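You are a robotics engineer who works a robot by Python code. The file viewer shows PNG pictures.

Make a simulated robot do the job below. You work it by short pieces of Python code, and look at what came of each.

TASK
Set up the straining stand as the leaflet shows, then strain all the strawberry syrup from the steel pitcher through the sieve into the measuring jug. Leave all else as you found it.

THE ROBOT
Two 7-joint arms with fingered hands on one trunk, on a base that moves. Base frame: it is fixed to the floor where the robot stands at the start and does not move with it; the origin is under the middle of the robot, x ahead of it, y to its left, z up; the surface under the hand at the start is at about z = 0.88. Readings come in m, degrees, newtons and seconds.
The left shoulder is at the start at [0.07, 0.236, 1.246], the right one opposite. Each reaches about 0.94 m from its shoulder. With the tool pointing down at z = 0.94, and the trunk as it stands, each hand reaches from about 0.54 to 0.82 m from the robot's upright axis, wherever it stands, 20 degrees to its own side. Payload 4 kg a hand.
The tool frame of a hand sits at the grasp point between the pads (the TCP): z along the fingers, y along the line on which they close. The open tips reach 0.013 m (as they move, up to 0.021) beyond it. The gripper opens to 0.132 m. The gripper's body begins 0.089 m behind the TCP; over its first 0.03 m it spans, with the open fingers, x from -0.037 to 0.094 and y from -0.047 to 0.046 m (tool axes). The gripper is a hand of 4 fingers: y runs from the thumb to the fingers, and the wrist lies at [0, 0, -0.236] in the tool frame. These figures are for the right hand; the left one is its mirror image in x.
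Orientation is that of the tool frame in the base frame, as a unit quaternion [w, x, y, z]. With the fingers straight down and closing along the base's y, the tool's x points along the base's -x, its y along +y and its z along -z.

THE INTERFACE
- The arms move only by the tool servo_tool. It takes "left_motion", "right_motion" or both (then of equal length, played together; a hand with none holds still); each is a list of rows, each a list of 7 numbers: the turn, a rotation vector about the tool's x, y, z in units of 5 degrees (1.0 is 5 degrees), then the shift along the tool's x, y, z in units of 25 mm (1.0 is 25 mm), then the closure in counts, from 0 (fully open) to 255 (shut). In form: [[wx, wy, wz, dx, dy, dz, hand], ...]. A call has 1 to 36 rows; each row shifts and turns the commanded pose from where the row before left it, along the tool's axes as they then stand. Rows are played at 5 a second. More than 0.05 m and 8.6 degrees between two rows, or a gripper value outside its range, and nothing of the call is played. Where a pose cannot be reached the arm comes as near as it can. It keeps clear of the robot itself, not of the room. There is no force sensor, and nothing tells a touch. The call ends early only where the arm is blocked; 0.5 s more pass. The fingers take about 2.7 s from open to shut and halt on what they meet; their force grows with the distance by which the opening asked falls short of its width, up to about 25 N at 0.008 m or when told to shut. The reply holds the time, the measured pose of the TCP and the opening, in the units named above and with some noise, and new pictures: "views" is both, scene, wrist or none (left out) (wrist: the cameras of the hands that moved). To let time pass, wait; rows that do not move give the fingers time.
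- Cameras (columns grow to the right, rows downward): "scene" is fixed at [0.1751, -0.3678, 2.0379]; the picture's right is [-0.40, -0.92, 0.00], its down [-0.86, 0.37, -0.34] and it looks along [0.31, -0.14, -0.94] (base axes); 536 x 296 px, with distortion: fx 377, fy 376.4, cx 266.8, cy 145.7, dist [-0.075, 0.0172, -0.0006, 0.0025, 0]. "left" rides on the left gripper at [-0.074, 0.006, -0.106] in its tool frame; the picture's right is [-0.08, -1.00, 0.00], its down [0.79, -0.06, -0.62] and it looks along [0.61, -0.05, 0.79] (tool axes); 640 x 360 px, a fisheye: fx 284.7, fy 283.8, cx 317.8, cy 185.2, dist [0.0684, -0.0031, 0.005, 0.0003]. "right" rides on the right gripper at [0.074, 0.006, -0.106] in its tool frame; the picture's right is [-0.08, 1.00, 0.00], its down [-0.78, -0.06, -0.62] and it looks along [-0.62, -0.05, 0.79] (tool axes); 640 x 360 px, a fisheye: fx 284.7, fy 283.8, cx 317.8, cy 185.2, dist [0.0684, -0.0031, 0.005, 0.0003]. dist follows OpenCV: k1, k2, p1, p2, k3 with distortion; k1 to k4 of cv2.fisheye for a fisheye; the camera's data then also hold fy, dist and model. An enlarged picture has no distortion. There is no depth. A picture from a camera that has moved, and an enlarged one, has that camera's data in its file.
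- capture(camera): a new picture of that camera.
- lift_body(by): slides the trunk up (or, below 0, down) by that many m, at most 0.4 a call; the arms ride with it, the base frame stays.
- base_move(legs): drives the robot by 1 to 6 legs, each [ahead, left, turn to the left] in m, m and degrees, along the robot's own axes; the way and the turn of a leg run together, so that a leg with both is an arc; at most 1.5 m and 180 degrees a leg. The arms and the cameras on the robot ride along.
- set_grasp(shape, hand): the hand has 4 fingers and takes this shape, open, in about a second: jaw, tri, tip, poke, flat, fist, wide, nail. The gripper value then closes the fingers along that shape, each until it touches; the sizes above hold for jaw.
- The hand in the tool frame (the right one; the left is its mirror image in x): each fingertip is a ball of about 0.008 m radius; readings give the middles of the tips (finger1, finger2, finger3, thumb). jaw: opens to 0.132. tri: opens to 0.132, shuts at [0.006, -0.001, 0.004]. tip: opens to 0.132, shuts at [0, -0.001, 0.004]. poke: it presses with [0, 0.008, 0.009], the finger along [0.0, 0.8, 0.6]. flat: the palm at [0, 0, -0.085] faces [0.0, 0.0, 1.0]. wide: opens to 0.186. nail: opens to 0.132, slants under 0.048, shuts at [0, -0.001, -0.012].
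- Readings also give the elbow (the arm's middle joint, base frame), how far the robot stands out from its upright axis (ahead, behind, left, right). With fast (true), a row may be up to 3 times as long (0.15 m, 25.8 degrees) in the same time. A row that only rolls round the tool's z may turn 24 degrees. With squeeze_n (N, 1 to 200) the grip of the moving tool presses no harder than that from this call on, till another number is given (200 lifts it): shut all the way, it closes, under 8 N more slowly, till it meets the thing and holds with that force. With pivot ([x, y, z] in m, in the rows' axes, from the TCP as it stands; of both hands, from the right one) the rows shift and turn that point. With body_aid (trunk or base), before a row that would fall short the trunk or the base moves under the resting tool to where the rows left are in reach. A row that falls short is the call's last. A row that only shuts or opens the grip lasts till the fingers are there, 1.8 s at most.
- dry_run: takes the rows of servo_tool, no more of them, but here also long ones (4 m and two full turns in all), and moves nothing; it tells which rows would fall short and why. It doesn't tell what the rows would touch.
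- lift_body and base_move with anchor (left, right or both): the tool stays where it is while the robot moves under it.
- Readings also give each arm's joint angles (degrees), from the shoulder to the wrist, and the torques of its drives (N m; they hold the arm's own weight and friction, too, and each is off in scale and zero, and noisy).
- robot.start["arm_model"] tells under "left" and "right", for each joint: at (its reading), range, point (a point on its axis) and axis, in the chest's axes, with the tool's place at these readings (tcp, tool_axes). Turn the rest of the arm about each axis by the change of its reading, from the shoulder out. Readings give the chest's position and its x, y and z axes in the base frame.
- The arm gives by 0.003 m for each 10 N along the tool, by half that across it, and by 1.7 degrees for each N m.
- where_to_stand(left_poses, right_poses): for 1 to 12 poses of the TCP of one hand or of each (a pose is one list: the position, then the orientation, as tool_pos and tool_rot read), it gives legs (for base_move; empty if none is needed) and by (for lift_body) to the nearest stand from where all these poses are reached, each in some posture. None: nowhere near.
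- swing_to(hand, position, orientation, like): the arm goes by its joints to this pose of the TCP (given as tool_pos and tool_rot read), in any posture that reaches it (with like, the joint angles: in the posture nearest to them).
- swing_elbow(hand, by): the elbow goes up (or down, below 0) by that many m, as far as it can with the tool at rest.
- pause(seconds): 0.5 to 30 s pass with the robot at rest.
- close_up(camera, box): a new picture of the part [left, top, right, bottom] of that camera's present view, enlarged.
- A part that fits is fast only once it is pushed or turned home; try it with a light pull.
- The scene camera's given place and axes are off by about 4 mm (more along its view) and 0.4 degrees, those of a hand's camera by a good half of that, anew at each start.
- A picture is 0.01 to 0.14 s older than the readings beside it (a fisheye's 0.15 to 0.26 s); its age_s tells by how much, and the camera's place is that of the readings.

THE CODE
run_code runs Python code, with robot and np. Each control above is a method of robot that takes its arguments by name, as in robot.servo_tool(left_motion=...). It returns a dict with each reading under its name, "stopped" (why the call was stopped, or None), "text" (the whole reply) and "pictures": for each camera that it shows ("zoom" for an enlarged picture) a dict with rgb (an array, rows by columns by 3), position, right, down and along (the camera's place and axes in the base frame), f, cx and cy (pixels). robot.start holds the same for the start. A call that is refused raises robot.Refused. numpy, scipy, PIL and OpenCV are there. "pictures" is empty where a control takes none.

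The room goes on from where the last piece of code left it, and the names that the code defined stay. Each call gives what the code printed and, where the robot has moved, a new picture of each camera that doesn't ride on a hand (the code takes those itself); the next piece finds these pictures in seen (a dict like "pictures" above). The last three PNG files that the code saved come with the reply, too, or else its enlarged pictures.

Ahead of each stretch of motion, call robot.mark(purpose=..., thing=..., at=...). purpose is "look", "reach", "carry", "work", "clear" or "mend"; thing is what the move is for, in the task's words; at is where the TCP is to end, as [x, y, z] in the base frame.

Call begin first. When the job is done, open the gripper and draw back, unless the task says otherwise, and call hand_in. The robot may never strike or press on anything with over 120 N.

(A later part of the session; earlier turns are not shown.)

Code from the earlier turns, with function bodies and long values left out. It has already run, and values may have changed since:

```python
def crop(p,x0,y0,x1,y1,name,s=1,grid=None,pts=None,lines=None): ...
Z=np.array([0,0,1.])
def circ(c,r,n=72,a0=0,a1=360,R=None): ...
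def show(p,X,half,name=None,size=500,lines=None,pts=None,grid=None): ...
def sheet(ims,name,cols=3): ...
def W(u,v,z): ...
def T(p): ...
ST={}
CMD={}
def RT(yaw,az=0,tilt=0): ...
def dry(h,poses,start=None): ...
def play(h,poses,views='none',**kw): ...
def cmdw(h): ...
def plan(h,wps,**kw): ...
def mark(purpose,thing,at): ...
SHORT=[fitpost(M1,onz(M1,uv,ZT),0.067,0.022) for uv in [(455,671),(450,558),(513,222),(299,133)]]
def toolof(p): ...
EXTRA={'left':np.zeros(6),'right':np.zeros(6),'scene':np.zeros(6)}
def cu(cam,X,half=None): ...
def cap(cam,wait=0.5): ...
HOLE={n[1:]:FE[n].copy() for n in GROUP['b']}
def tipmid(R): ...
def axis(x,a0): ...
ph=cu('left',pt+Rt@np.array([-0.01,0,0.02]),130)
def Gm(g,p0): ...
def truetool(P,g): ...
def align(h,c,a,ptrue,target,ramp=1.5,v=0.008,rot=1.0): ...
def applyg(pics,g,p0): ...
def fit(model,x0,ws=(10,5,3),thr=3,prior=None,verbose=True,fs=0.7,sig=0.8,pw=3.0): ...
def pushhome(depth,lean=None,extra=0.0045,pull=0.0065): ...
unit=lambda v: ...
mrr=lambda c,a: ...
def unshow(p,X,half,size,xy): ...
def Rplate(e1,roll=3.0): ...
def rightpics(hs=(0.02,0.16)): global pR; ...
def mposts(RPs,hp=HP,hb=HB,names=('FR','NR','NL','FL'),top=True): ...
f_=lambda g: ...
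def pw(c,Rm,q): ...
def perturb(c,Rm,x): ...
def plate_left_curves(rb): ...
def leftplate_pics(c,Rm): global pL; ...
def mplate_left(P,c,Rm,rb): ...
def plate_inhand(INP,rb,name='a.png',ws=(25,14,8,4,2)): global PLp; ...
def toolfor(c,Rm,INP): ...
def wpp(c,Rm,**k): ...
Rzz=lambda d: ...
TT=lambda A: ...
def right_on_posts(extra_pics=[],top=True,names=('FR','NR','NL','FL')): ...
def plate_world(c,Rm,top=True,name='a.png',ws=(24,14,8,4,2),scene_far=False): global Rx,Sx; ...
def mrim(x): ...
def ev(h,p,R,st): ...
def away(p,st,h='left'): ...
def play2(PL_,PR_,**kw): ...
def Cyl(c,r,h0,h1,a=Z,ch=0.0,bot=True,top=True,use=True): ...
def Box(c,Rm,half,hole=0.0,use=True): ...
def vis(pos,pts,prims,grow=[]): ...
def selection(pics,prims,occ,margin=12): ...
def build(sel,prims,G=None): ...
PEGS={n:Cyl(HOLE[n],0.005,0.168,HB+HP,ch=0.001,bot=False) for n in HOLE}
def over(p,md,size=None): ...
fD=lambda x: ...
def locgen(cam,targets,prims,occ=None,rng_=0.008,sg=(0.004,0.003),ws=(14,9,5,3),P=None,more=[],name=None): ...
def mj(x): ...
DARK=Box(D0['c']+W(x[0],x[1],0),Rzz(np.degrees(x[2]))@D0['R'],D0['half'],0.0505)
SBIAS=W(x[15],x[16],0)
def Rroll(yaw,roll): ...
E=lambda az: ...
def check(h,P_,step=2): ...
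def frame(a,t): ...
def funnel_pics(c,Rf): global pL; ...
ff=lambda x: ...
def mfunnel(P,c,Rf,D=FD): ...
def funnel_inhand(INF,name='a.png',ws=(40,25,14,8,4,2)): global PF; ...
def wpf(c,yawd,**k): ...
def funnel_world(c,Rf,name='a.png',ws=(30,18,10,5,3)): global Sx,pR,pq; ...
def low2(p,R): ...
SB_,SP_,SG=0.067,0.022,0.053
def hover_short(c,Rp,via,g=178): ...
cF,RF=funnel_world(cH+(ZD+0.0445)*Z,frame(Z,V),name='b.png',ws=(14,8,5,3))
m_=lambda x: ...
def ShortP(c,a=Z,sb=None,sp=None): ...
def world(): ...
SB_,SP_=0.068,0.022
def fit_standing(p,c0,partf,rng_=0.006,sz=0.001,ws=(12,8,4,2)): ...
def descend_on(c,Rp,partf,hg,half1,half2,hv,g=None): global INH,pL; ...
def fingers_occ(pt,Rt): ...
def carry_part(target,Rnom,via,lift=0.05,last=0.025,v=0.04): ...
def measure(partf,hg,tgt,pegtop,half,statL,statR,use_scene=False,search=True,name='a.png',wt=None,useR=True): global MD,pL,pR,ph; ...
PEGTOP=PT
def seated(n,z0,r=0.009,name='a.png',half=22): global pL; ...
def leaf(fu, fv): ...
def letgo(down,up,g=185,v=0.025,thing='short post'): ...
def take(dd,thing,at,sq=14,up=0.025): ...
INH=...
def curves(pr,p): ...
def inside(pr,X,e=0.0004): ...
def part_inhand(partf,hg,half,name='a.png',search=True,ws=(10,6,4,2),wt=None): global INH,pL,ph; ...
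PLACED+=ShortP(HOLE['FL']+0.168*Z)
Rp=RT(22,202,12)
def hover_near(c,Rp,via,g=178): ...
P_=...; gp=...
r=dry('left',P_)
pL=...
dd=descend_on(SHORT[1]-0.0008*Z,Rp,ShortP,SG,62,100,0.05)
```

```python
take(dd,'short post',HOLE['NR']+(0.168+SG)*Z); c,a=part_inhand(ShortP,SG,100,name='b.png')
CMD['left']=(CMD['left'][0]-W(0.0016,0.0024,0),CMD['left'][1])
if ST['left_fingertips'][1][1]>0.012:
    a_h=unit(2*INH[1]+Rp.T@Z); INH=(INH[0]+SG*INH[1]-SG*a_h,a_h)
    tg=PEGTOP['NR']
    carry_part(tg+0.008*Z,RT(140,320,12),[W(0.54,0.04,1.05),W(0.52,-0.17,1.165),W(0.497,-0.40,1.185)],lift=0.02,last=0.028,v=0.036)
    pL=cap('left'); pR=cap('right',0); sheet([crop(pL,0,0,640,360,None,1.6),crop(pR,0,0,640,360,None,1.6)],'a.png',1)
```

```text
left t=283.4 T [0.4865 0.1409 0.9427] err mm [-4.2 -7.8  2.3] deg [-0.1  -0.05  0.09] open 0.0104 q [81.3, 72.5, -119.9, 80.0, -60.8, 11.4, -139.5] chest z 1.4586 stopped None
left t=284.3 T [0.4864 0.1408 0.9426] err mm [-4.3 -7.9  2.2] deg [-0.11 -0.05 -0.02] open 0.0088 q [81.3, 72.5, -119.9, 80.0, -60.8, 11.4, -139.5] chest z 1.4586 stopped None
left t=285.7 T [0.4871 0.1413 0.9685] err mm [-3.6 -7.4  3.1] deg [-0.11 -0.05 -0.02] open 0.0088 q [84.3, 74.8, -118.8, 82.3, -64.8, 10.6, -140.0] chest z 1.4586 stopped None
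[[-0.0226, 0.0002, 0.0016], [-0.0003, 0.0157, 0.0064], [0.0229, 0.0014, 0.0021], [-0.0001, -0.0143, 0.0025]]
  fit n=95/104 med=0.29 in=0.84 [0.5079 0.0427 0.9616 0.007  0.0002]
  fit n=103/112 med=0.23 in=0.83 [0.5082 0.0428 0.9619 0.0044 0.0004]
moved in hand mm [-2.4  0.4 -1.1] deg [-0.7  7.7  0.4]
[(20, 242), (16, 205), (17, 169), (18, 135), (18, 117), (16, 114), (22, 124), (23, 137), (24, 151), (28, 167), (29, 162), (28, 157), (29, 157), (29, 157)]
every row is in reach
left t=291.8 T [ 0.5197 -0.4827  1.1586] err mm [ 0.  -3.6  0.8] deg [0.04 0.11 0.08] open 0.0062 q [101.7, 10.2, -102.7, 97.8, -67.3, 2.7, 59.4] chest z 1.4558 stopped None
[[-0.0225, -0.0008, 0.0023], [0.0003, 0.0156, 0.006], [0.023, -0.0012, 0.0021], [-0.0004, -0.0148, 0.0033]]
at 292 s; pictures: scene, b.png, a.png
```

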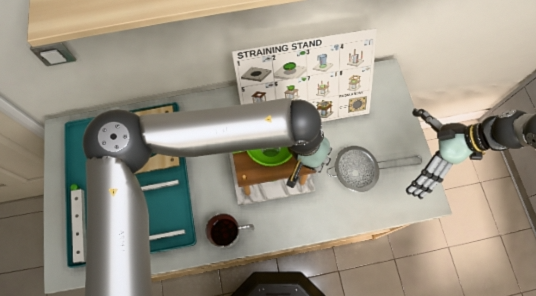

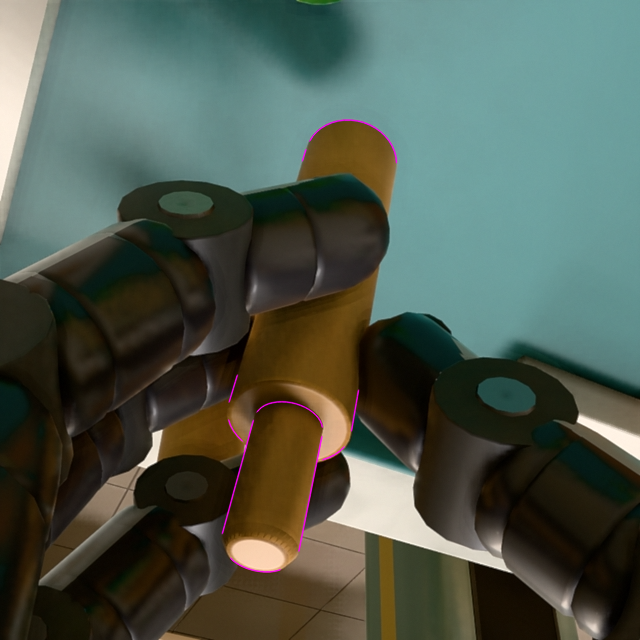

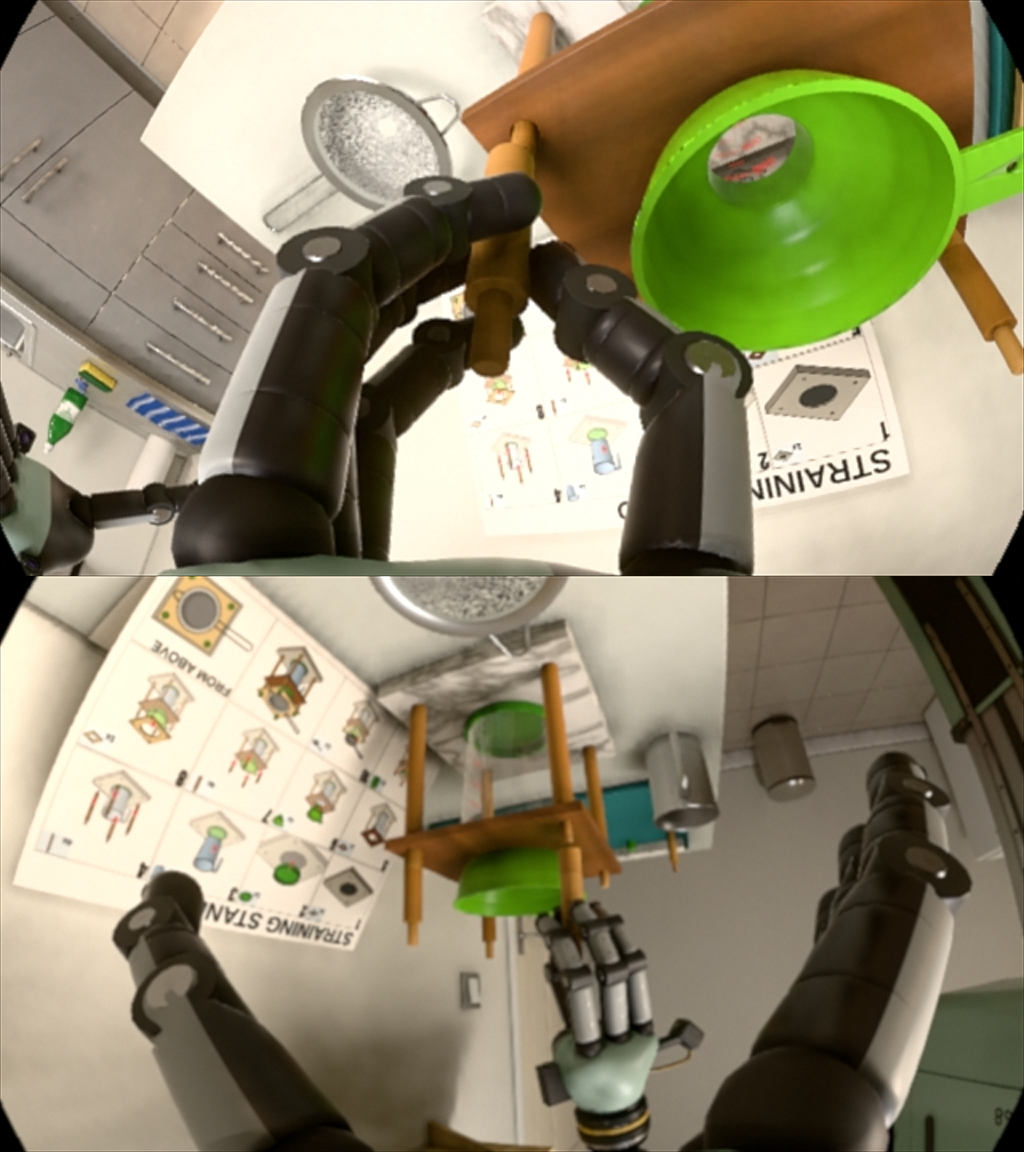

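```python
def shiftbox(B,x): return dict(B,c=B['c']+W(x[0],x[1],0),R=Rzz(np.degrees(x[2]))@B['R'])
def measure(partf,hg,tgt,pegtop,half,statL,statR,use_scene=False,search=True,name='a.png',wt=None,useR=True,loose=None,hR=0.02):
    global pL,pR,ph,MD,DARK,LIGHT
    EXTRA['left']=np.zeros(6); c,a=part_inhand(partf,hg,half,name=None,search=search,wt=wt); pt,Rt=toolof(pL)
    Wd=world(); occ=Wd+partf(c,a)+fingers_occ(pt,Rt); B=LIGHT if loose=='light' else DARK; kb=[i for i,w in enumerate(Wd) if w is B][0]
    pL,picsL,_,gL,_=locgen('left',statL,Wd,occ,rng_=0.006,P=pL,sg=(0.003,0.003)); applyg([ph],gL,pL['position']+gL[:3])
    pt,Rt=toolof(pL); c,a=pt+Rt@INH[0],Rt@INH[1]; print(' left only: bottom - peg top',(T(c-tgt)*1000).round(2),'lean',np.degrees(T(a)[:2]).round(2))
    occ=Wd+partf(c,a)+fingers_occ(pt,Rt)
    pR,picsR,ex,gR,_=locgen('right',statR,Wd,occ,rng_=0.003,more=[(tgt+hR*Z,26)]); pq=ex[0]; picsR=picsR+[pq]
    ps=cu('scene',tgt+0.01*Z); picsS=[ps] if use_scene else []
    sL,sR=[selection(P,Wd,occ) for P in (picsL,picsR)]; hL,hRr,hS=[selection(P,partf(c,a),occ) for P in ([ph,picsL[0]],[pq] if useR else [],picsS)]
    p0L,p0R=pL['position'].copy(),pR['position'].copy(); m0=c+hg*a
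    def parts(x): aa=axis(x[3:5],a); return m0+x[:3]-hg*aa,aa
    def model(x):
        cc,aa=parts(x); GL,GR=Gm(x[5:11],p0L),Gm(x[11:17],p0R); P=partf(cc,aa); w=lambda ms:[m+(wt,) for m in ms]; Wn=list(Wd); Wn[kb]=shiftbox(B,x[17:20])
        return build(sL,Wn,GL)+build(sR,Wn,GR)+w(build(hL,P,GL))+w(build(hRr,P,GR))+w(build(hS,P,lambda q:q+SBIAS))
    x=fit(model,np.zeros(20),(9,6,4,2),thr=1.2,prior=lambda x:np.r_[x[:3]/0.004,x[3:5]/0.03,x[5:8]/0.002,x[8:11]/0.003,x[11:14]/0.001,x[14:17]/0.002,x[17:19]/0.0005,x[19]/0.004],verbose=False)
    c,a=parts(x); MD=md=model(x); print('JOINT: bottom - peg top',(T(c-tgt)*1000).round(2),'lean',np.degrees(T(a)[:2]).round(2),'plate shift',(x[17:20]*1000).round(2))
    sheet([over(ph,md,530),over(picsL[0],md,530),over(pq,md,530)]+[over(p,md,530) for p in picsL[1:2]+picsR[:1]]+[show(ps,tgt+0.01*Z,60,size=530,lines=[m[1] for m in md if m[0] is ps]+[circ(tgt,0.005)])],name,3)
    return c,a,truetool(pL,x[5:11])[0]
sLeft=[(tg-0.012*Z,60),(HOLE['FL']+0.2*Z,55),(cF+0.069*E(10),50)]
sRight=[(HOLE['NR']+0.155*Z,36),(HOLE['FR']+0.17*Z,36),(HOLE['FR']+0.02*Z,30)]
c,a,pt=measure(ShortP,SG,tg,None,100,sLeft,sRight)
```

```text
fit n=104/112 med=0.31 in=0.91 [ 0.4048 -0.5766  1.153  -0.0033  0.0035]
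  fit n=106/113 med=0.26 in=0.92 [ 0.4048 -0.5765  1.1531 -0.0005  0.0005]
moved in hand mm [-0.3 -1.3  0.3] deg [-0.3 -2.3 -0.2]
  fit n=286/322 med=0.38 in=0.93 [ 0.0015  0.0027 -0.0013  0.     -0.0013  0.0027]
  left camera shift [-0.9 -3.   1.3] [-0.02  0.07 -0.15]
 left only: bottom - peg top [-2.67 -2.38  7.82] lean [1.44 2.02]
  fit n=628/677 med=0.77 in=0.58 [-0.0001 -0.0013  0.0009  0.0004  0.0035 -0.0005]
  right camera shift [-0.1  1.3 -0.9] [ 0.02 -0.2   0.03]
JOINT: bottom - peg top [-1.91 -3.02  7.28] lean [1.58 1.88] plate shift [ 0.54 -0.4  -0.62]
at 292 s; pictures: a.png
```

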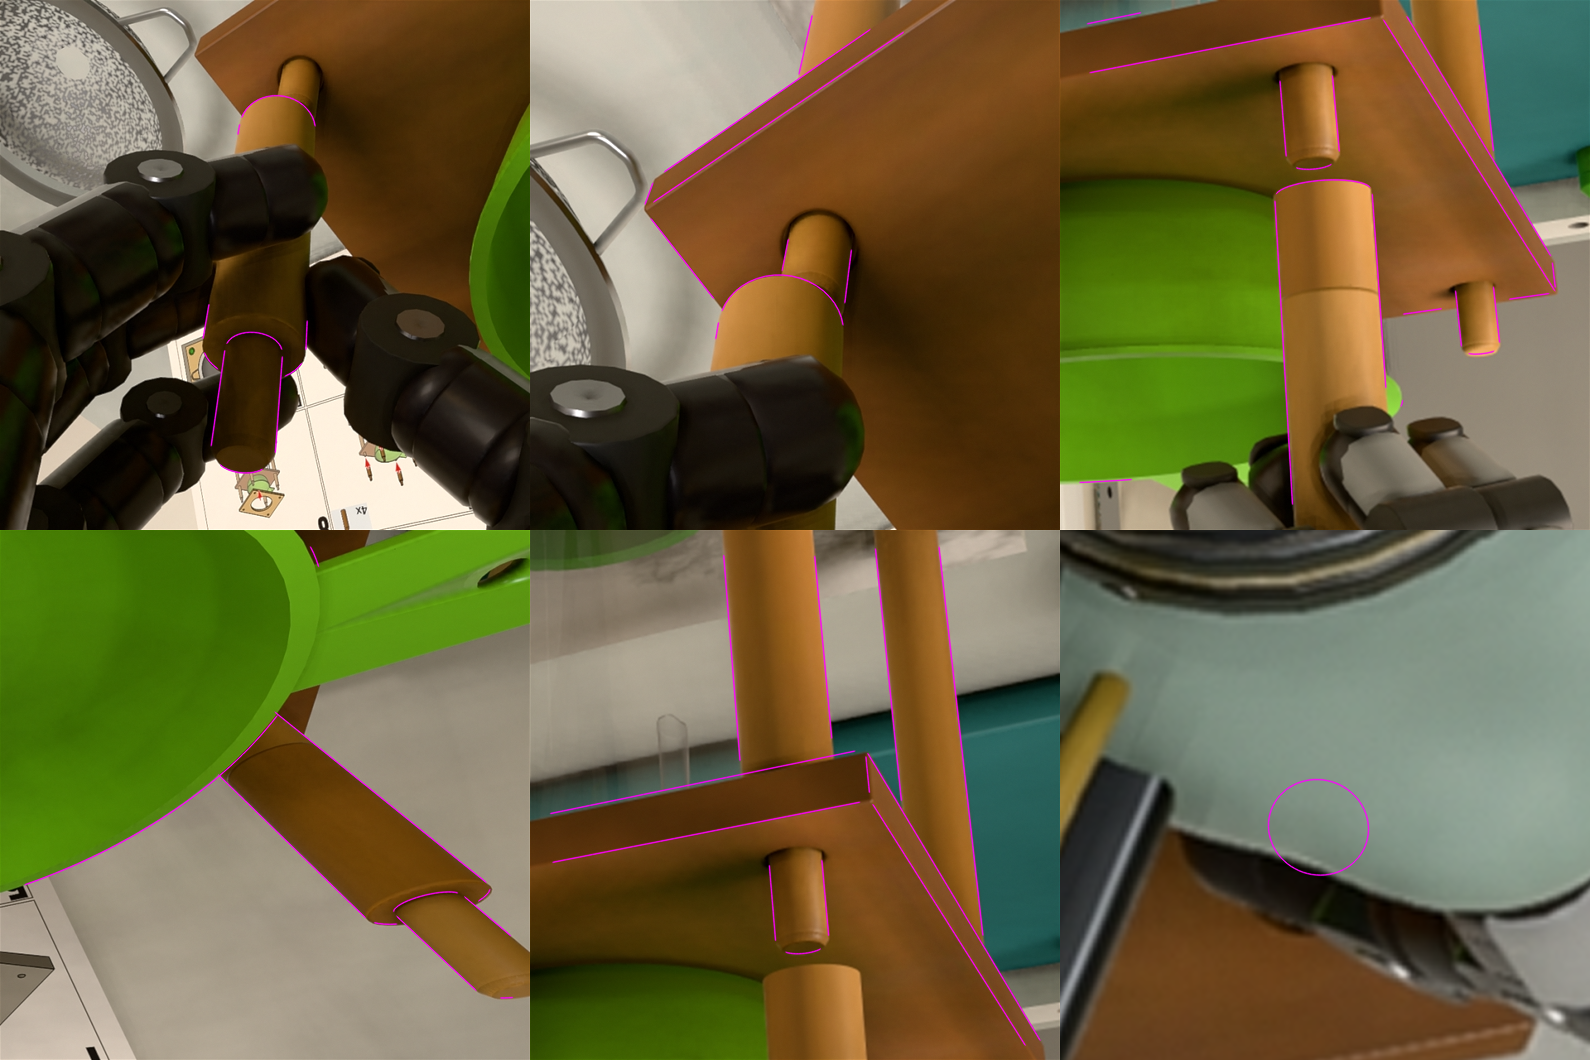

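```python
play('left',plan('left',[align('left',c+W(-0.0002,0.0002,0),a,pt,tg+0.002*Z,v=0.006)]))
c,a,pt=measure(ShortP,SG,tg,None,100,sLeft,sRight,search=False)
```

```text
left t=292.5 T [ 0.5196 -0.4824  1.1535] err mm [-0.7 -4.2  0.8] deg [0.16 0.13 0.03] open 0.0062 q [102.1, 8.3, -103.6, 97.3, -68.6, 1.6, 60.2] chest z 1.4555 stopped None
  fit n=108/113 med=0.22 in=0.87 [ 0.4056 -0.5776  1.1497  0.0008 -0.0001]
  fit n=107/113 med=0.24 in=0.88 [ 0.4056 -0.5775  1.1497 -0.0001  0.0001]
moved in hand mm [-0.  0. -0.] deg [ 0. -0.  0.]
  fit n=293/321 med=0.40 in=0.76 [ 0.0014 -0.0005 -0.0001  0.002  -0.0048 -0.0007]
  left camera shift [-1.5  0.2  0.1] [-0.17  0.24  0.04]
 left only: bottom - peg top [-0.96  1.7   3.16] lean [-0.02  0.19]
  fit n=621/677 med=0.76 in=0.58 [-0.0005 -0.0011  0.0007  0.0005  0.0031 -0.0012]
  right camera shift [ 0.2  1.2 -0.7] [ 0.01 -0.18  0.07]
JOINT: bottom - peg top [-0.38  1.35  2.64] lean [0.24 0.02] plate shift [ 0.61 -0.15 -0.32]
at 292 s; pictures: scene, a.png
```

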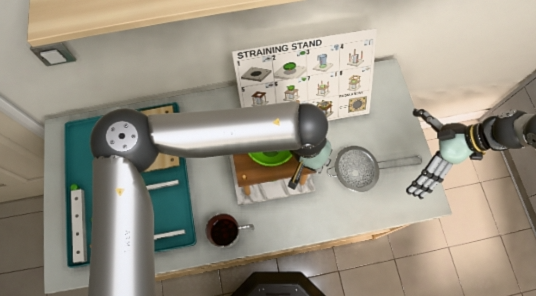

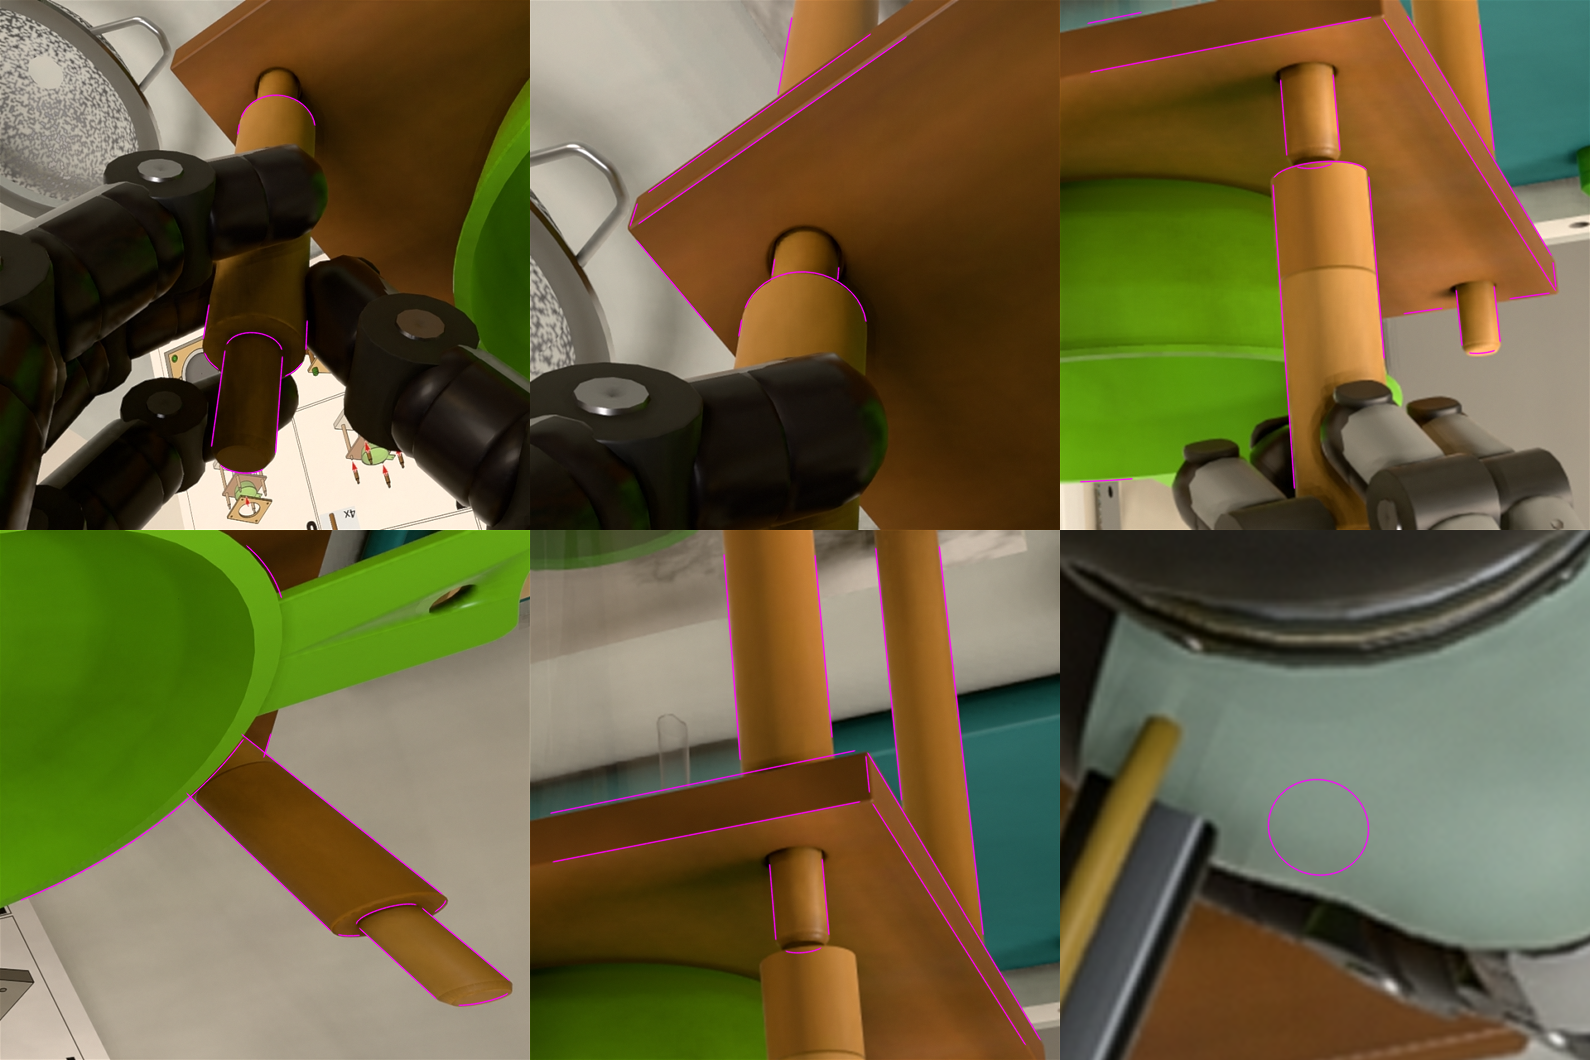

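```python
mark('work','short post',cmdw('left')[0]-0.021*Z)
play('left',plan('left',[dict(d=W(0.0004,-0.0013,-0.0012),v=0.002,b=0.0004),dict(d=-0.0056*Z,v=0.003)]))
c,a,pt=measure(ShortP,SG,tg,None,100,sLeft,sRight,search=False)
```

```text
left t=293.6 T [ 0.5193 -0.4845  1.1483] err mm [-1.4 -5.   2.4] deg [0.04 0.16 0.12] open 0.0062 q [101.4, 7.9, -103.9, 96.8, -68.2, 1.0, 60.0] chest z 1.4555 stopped None
  fit n=106/113 med=0.19 in=0.92 [ 0.4058 -0.5775  1.143  -0.0001  0.0003]
  fit n=106/113 med=0.19 in=0.92 [ 0.4058 -0.5774  1.143  -0.      0.    ]
moved in hand mm [-0. -0. -0.] deg [-0. -0. -0.]
  fit n=260/292 med=0.34 in=0.86 [ 0.0016  0.001  -0.0022  0.0007 -0.0018  0.001 ]
  left camera shift [-1.3 -1.3  2.2] [-0.06  0.09 -0.06]
 left only: bottom - peg top [-0.37  0.4  -1.35] lean [-0.16  0.12]
  fit n=615/655 med=0.74 in=0.60 [-0.0001 -0.0001  0.0009 -0.0005  0.0039 -0.0003]
  right camera shift [ 0.1  0.1 -0.9] [ 0.07 -0.21  0.01]
JOINT: bottom - peg top [ 0.1   0.2  -1.33] lean [-0.08  0.13] plate shift [ 0.49 -0.23 -1.14]
at 294 s; pictures: scene, a.png
```

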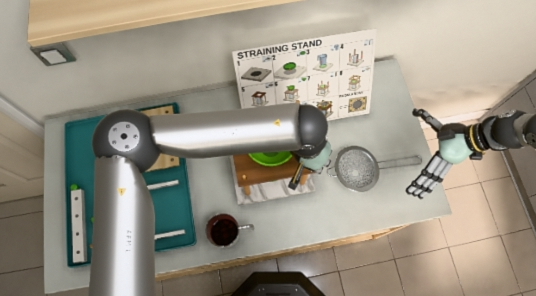

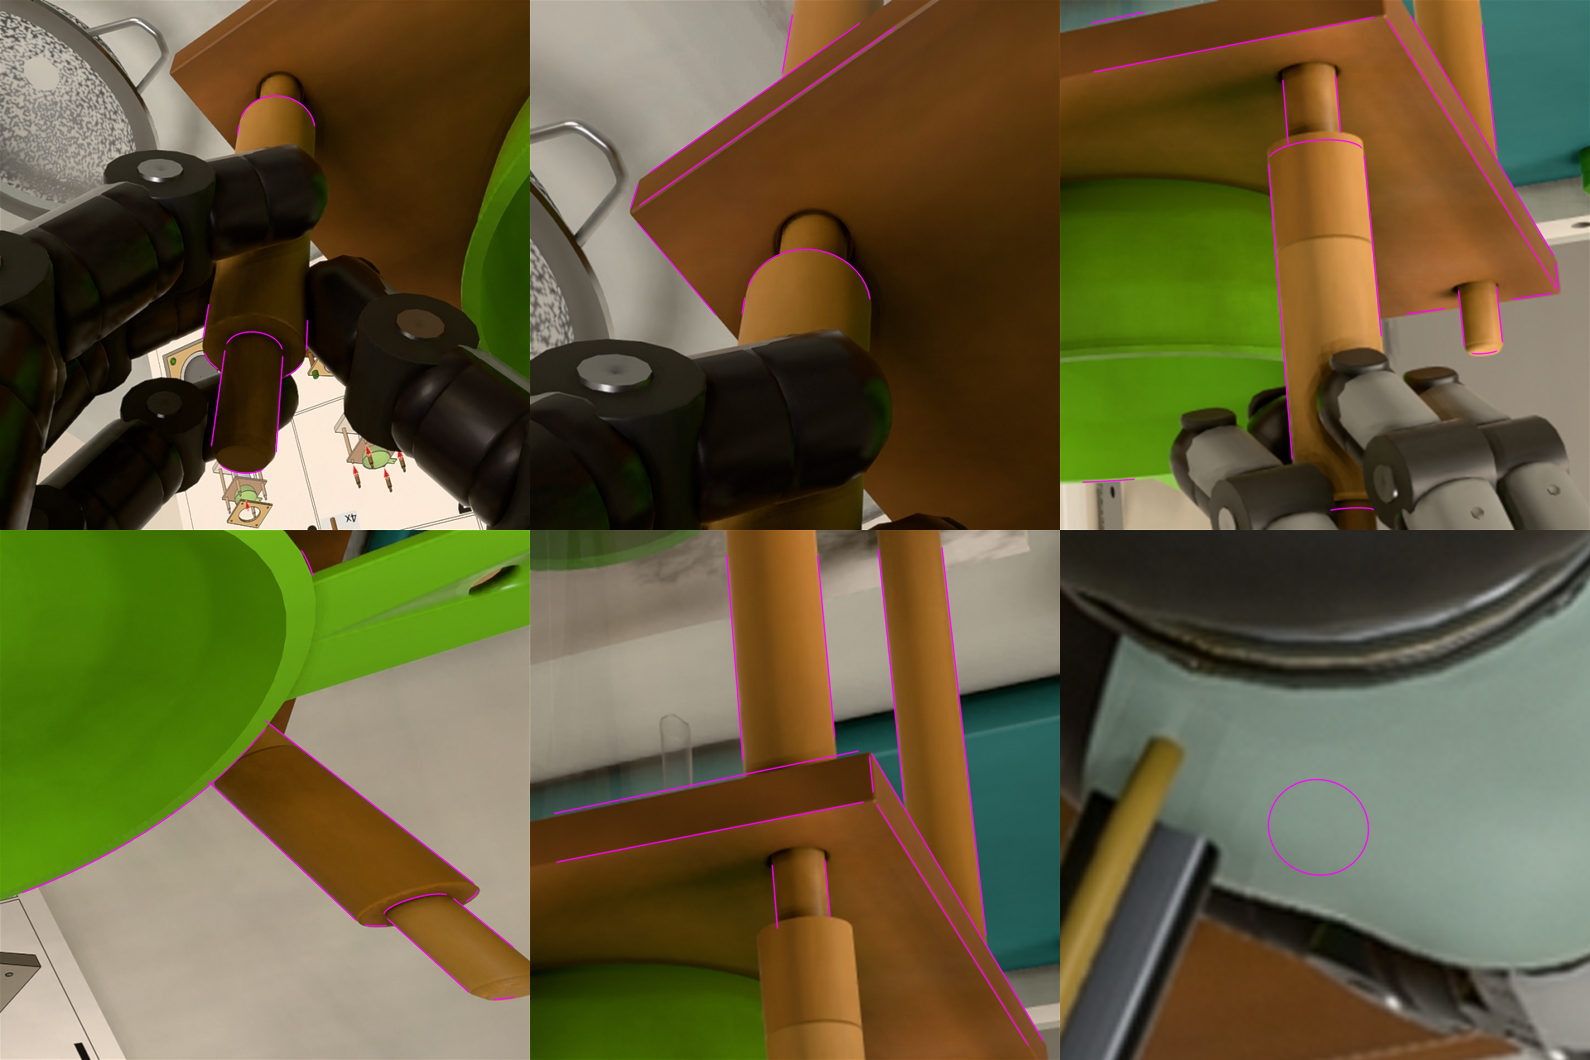

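```python
pushhome(0.015,None,extra=0.003,pull=0); seated('NR',0.168,name='c.png')
def release_short(n):
    global PLACED
    p,R=CMD['left']; mark('clear','short post',cmdw('left')[0]+0.06*Z); p1=p+0.0025*Z
    play('left',[(p1,R,255),(p1,R,228),(p1,R,200)]+plan('left',[dict(d=0.018*Z,v=0.02,b=0.005),dict(d=0.042*Z,v=0.025,g=185)],start=(p1,R),g0=200))
    PLACED+=ShortP(HOLE[n]+0.168*Z); PEGS[n]['use']=False
release_short('NR')
Rp=RT(22,202,15)
P_,gp=hover_near(SHORT[0],Rp,[dict(p=W(0.51,-0.30,1.18),R=RT(115,320,8),g=178,b=0.08),dict(p=W(0.52,0.05,1.04),R=RT(42,212,11),b=0.06)])
check('left',P_); r=dry('left',P_); print(len(P_))
```

```text
left t=295.3 T [ 0.5203 -0.4843  1.1328] err mm [-0.4 -4.8  4.9] deg [-0.12 -0.03  0.13] open 0.0064 q [99.8, 7.8, -104.9, 96.2, -67.1, -0.5, 59.4] chest z 1.4568 stopped None
 push torque [-3.  -0.4 -1.8  0.6 -0.2  0.2 -0.1] [[-0.0225, -0.0008, 0.0023], [0.0001, 0.0137, 0.0054], [0.023, -0.0012, 0.0021], [-0.0004, -0.0148, 0.0033]]
  fit n=609/676 med=0.71 in=0.62 [ 0.0005 -0.0004  0.0007 -0.      0.0041  0.0003]
  right camera shift [-0.6  0.3 -0.7] [ 0.05 -0.23 -0.02]
left t=298.5 T [ 0.5214 -0.4841  1.1912] err mm [ 0.7 -4.6  0.8] deg [0.01 0.05 0.13] open 0.0358 q [105.7, 8.5, -101.3, 97.4, -70.8, 5.5, 60.7] chest z 1.4554 stopped None
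[(28, 156), (26, 159), (24, 161), (21, 150), (19, 139), (19, 134), (17, 134), (14, 144), (12, 183), (12, 236), (5, 255), (5, 255)]
every row is in reach
21
at 298 s; pictures: scene, c.png
```

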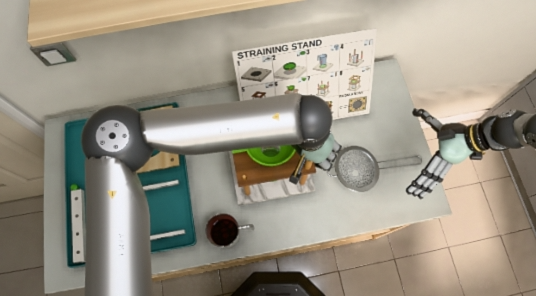

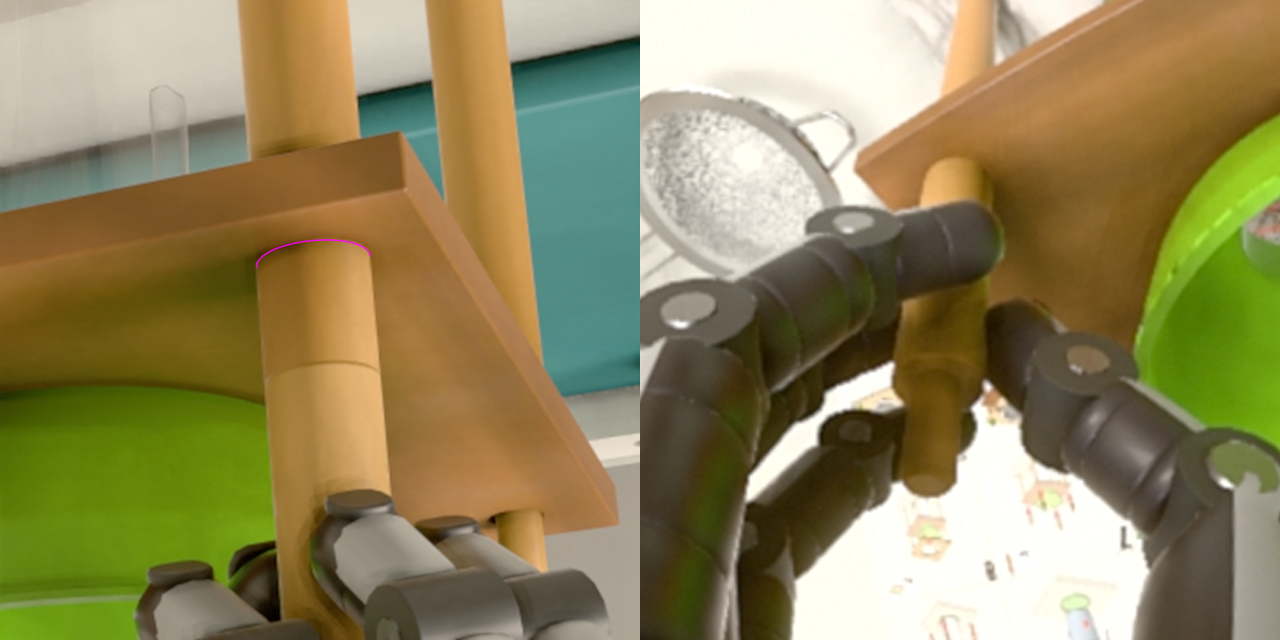

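```python
mark('reach','short post',gp)
play('left',P_); EXTRA['left']=np.zeros(6); pL=cap('left'); pL['extra']=np.zeros(6); c_before=cmdw('left')[0]
dd=descend_on(SHORT[0]-0.0008*Z,Rp,ShortP,SG,62,100,0.05)
```

```text
left t=303.9 T [0.4315 0.1413 0.999 ] err mm [-2.4 -4.1  2.5] deg [-0.02  0.24  0.23] open 0.0392 q [103.3, 83.0, -133.6, 93.7, -70.7, 9.8, -138.5] chest z 1.4542 stopped None
  fit n=187/202 med=0.36 in=0.87 [ 0.0003 -0.0004  0.0001]
seen [ 0.4 -0.3  0.1]
 trust [-1.3 -0.2  2.5] [-0.01  0.25  0.3 ]
left t=305.5 T [0.4342 0.1403 0.9399] err mm [-0.1 -4.8 -1.8] deg [-0.02 -0.01 -0.35] open 0.0392 q [82.2, 77.9, -122.3, 87.2, -61.2, 10.1, -139.2] chest z 1.4559 stopped None
  fit n=182/196 med=0.54 in=0.77 [0.0007 0.0025 0.001 ]
off at the bottom [0.2 2.6 1. ]
at 305 s; pictures: scene, a.png
```

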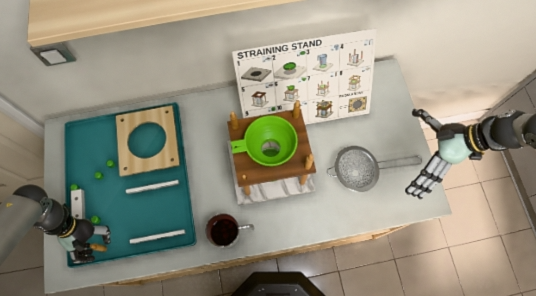

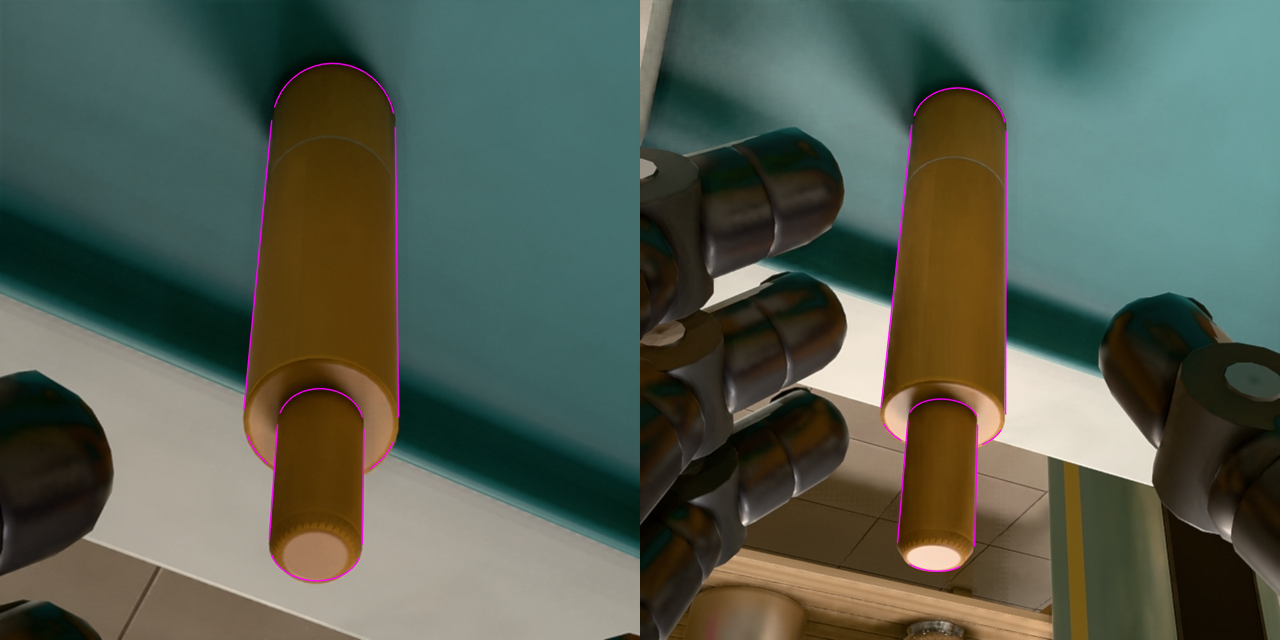

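```python
take(dd,'short post',HOLE['NL']+(0.168+SG)*Z); c,a=part_inhand(ShortP,SG,100,name='b.png')
if ST['left_fingertips'][1][1]>0.012:
    a_h=unit(2*INH[1]+Rp.T@Z); INH=(INH[0]+SG*INH[1]-SG*a_h,a_h)
    tg=PEGTOP['NL']
    carry_part(tg+0.008*Z,RT(140,320,15),[W(0.50,0.06,1.025),W(0.52,-0.11,1.13),W(0.516,-0.25,1.182)],lift=0.012,last=0.024,v=0.034)
    sLeft=[(tg-0.012*Z,60),(HOLE['NR']+0.2*Z,55),(HOLE['FL']+0.2*Z,55)]
    c,a,pt=measure(ShortP,SG,tg,None,100,sLeft,sRight)
```

```text
left t=307.1 T [0.4347 0.1422 0.9405] err mm [ 0.2 -5.6 -2.2] deg [ 0.01 -0.12 -0.35] open 0.0134 q [82.5, 78.1, -122.3, 87.0, -61.4, 10.2, -139.6] chest z 1.4558 stopped None
left t=308.2 T [0.4346 0.1422 0.9404] err mm [ 0.1 -5.5 -2.3] deg [ 0.01 -0.12 -0.35] open 0.0084 q [82.5, 78.1, -122.3, 87.0, -61.4, 10.2, -139.6] chest z 1.4558 stopped None
left t=309.6 T [0.4352 0.1441 0.9687] err mm [ 0.7 -3.6  1. ] deg [ 0.01 -0.12 -0.35] open 0.0053 q [85.6, 80.7, -120.4, 89.5, -66.3, 9.3, -140.1] chest z 1.4558 stopped None
[[-0.0231, -0.0014, 0.0018], [-0.0008, 0.0161, 0.0064], [0.023, -0.005, 0.0024], [0.0003, -0.013, 0.002]]
  fit n=101/107 med=0.24 in=0.93 [ 0.4542  0.056   0.9644 -0.0044 -0.002 ]
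  fit n=98/105 med=0.22 in=0.92 [ 0.4541  0.056   0.9643 -0.0008 -0.0007]
moved in hand mm [ 0.9  1.1 -1.3] deg [0.2 7.6 0.6]
[(17, 268), (14, 240), (15, 213), (18, 183), (18, 155), (21, 140), (22, 140), (20, 148), (18, 157), (20, 162), (22, 160), (22, 161)]
every row is in reach
left t=315.2 T [ 0.5156 -0.3095  1.1572] err mm [-1.5 -3.1  0.4] deg [-0.   -0.23 -0.2 ] open 0.0024 q [97.5, 41.9, -97.6, 123.1, -71.3, -5.9, 51.2] chest z 1.452 stopped None
[[-0.0227, -0.0019, 0.0023], [0.0005, 0.0143, 0.0062], [0.0234, -0.0069, 0.002], [0.0006, -0.0149, 0.004]]
  fit n=97/108 med=0.24 in=0.88 [ 0.442  -0.4105  1.1538  0.0276 -0.0431]
  fit n=99/112 med=0.26 in=0.89 [ 0.4421 -0.4106  1.1538  0.0005 -0.001 ]
moved in hand mm [ 0.2 -1.7  0.8] deg [ 0.6 -4.1 -0.1]
  fit n=315/546 med=0.42 in=0.63 [ 0.0027  0.0012  0.0004 -0.0009 -0.0001  0.0001]
  left camera shift [-2.4 -1.8 -0.4] [ 0.05  0.01 -0.  ]
 left only: bottom - peg top [-3.29 -1.53  6.88] lean [2.8  2.74]
  fit n=668/709 med=0.71 in=0.61 [ 0.0002 -0.0003  0.0008 -0.0005  0.0035  0.0001]
  right camera shift [-0.2  0.3 -0.8] [ 0.07 -0.19 -0.01]
JOINT: bottom - peg top [-2.66 -2.17  6.34] lean [2.95 2.53] plate shift [ 0.29 -0.57 -1.79]
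at 315 s; pictures: scene, b.png, a.png
```

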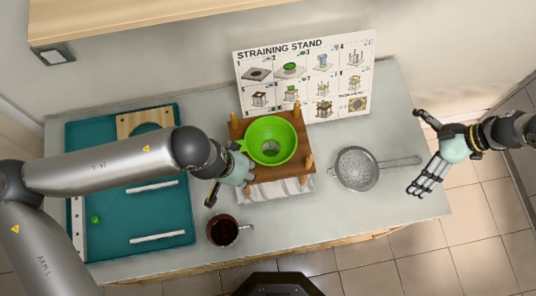

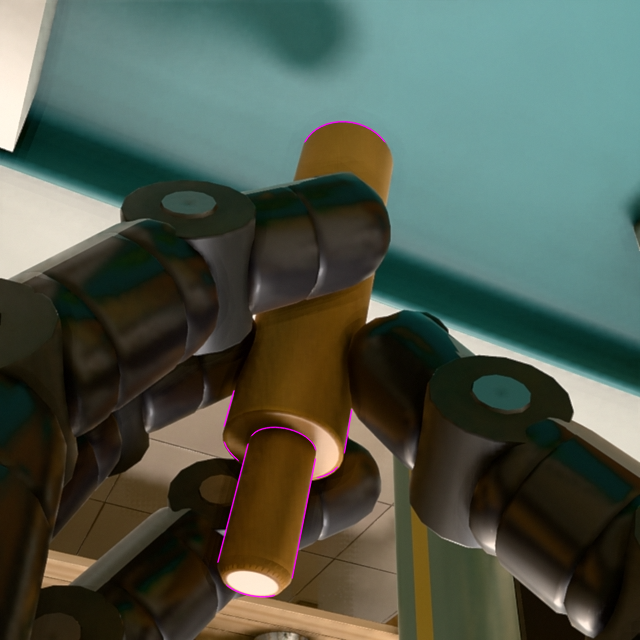

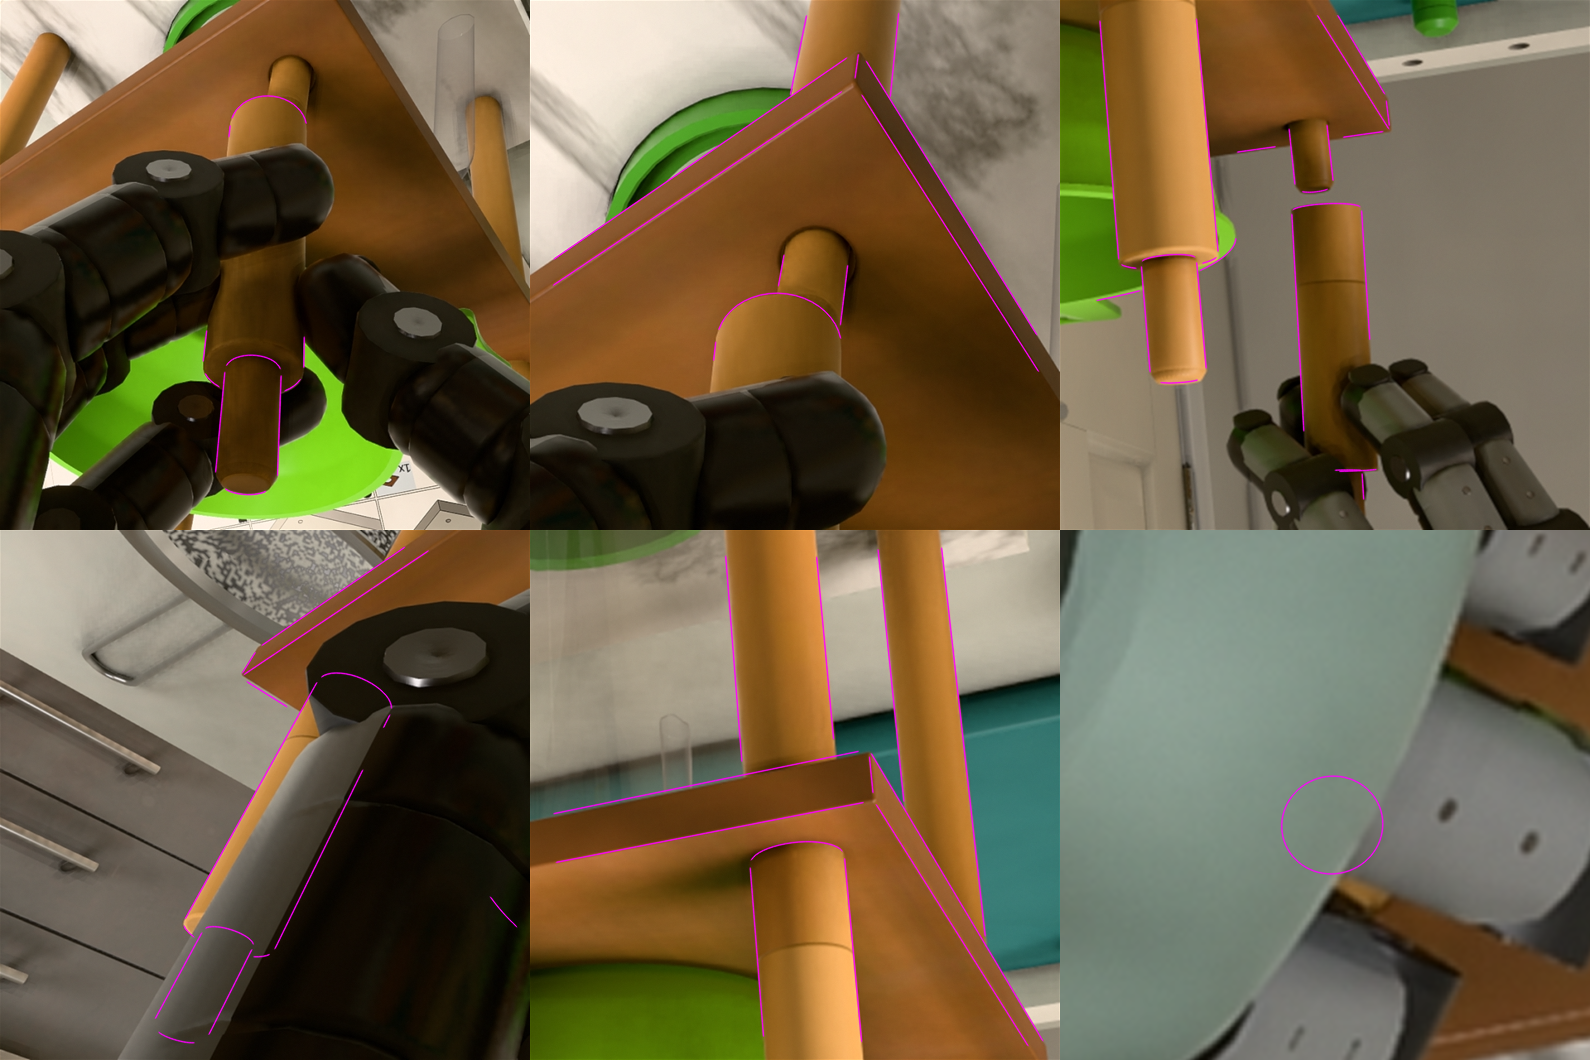

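```python
play('left',plan('left',[align('left',c,a,pt,tg+0.0022*Z,v=0.006)]))
sLeft=[(tg-0.012*Z,60),(HOLE['NR']+0.02*Z,40),(HOLE['FL']+0.05*Z,40)]
c,a,pt=measure(ShortP,SG,tg,None,100,sLeft,sRight,search=False)
```

```text
left t=316.6 T [ 0.5157 -0.3096  1.1514] err mm [-1.2 -2.8 -1.4] deg [ 0.11 -0.05 -0.04] open 0.0024 q [98.8, 39.0, -100.5, 124.1, -71.9, -9.7, 54.2] chest z 1.4557 stopped None
  fit n=103/112 med=0.24 in=0.90 [ 0.4412 -0.4109  1.1478  0.0001 -0.0006]
  fit n=104/112 med=0.24 in=0.90 [ 0.4412 -0.4109  1.1478  0.0002 -0.0002]
moved in hand mm [ 0.1 -0.   0.1] deg [0. 0. 0.]
  fit n=341/399 med=0.36 in=0.78 [ 0.0023  0.0001  0.0011  0.0037  0.0009 -0.0004]
  left camera shift [-2.2 -0.6 -1.1] [-0.19 -0.1   0.02]
 left only: bottom - peg top [-1.11  0.96  0.56] lean [-0.03  0.34]
  fit n=666/706 med=0.76 in=0.60 [ 0.0004 -0.      0.0009 -0.0003  0.0037  0.0001]
  right camera shift [-0.4 -0.1 -0.9] [ 0.06 -0.2  -0.01]
JOINT: bottom - peg top [-0.65  0.64  0.9 ] lean [0.24 0.05] plate shift [ 0.37 -0.37 -0.73]
at 317 s; pictures: scene, a.png
```

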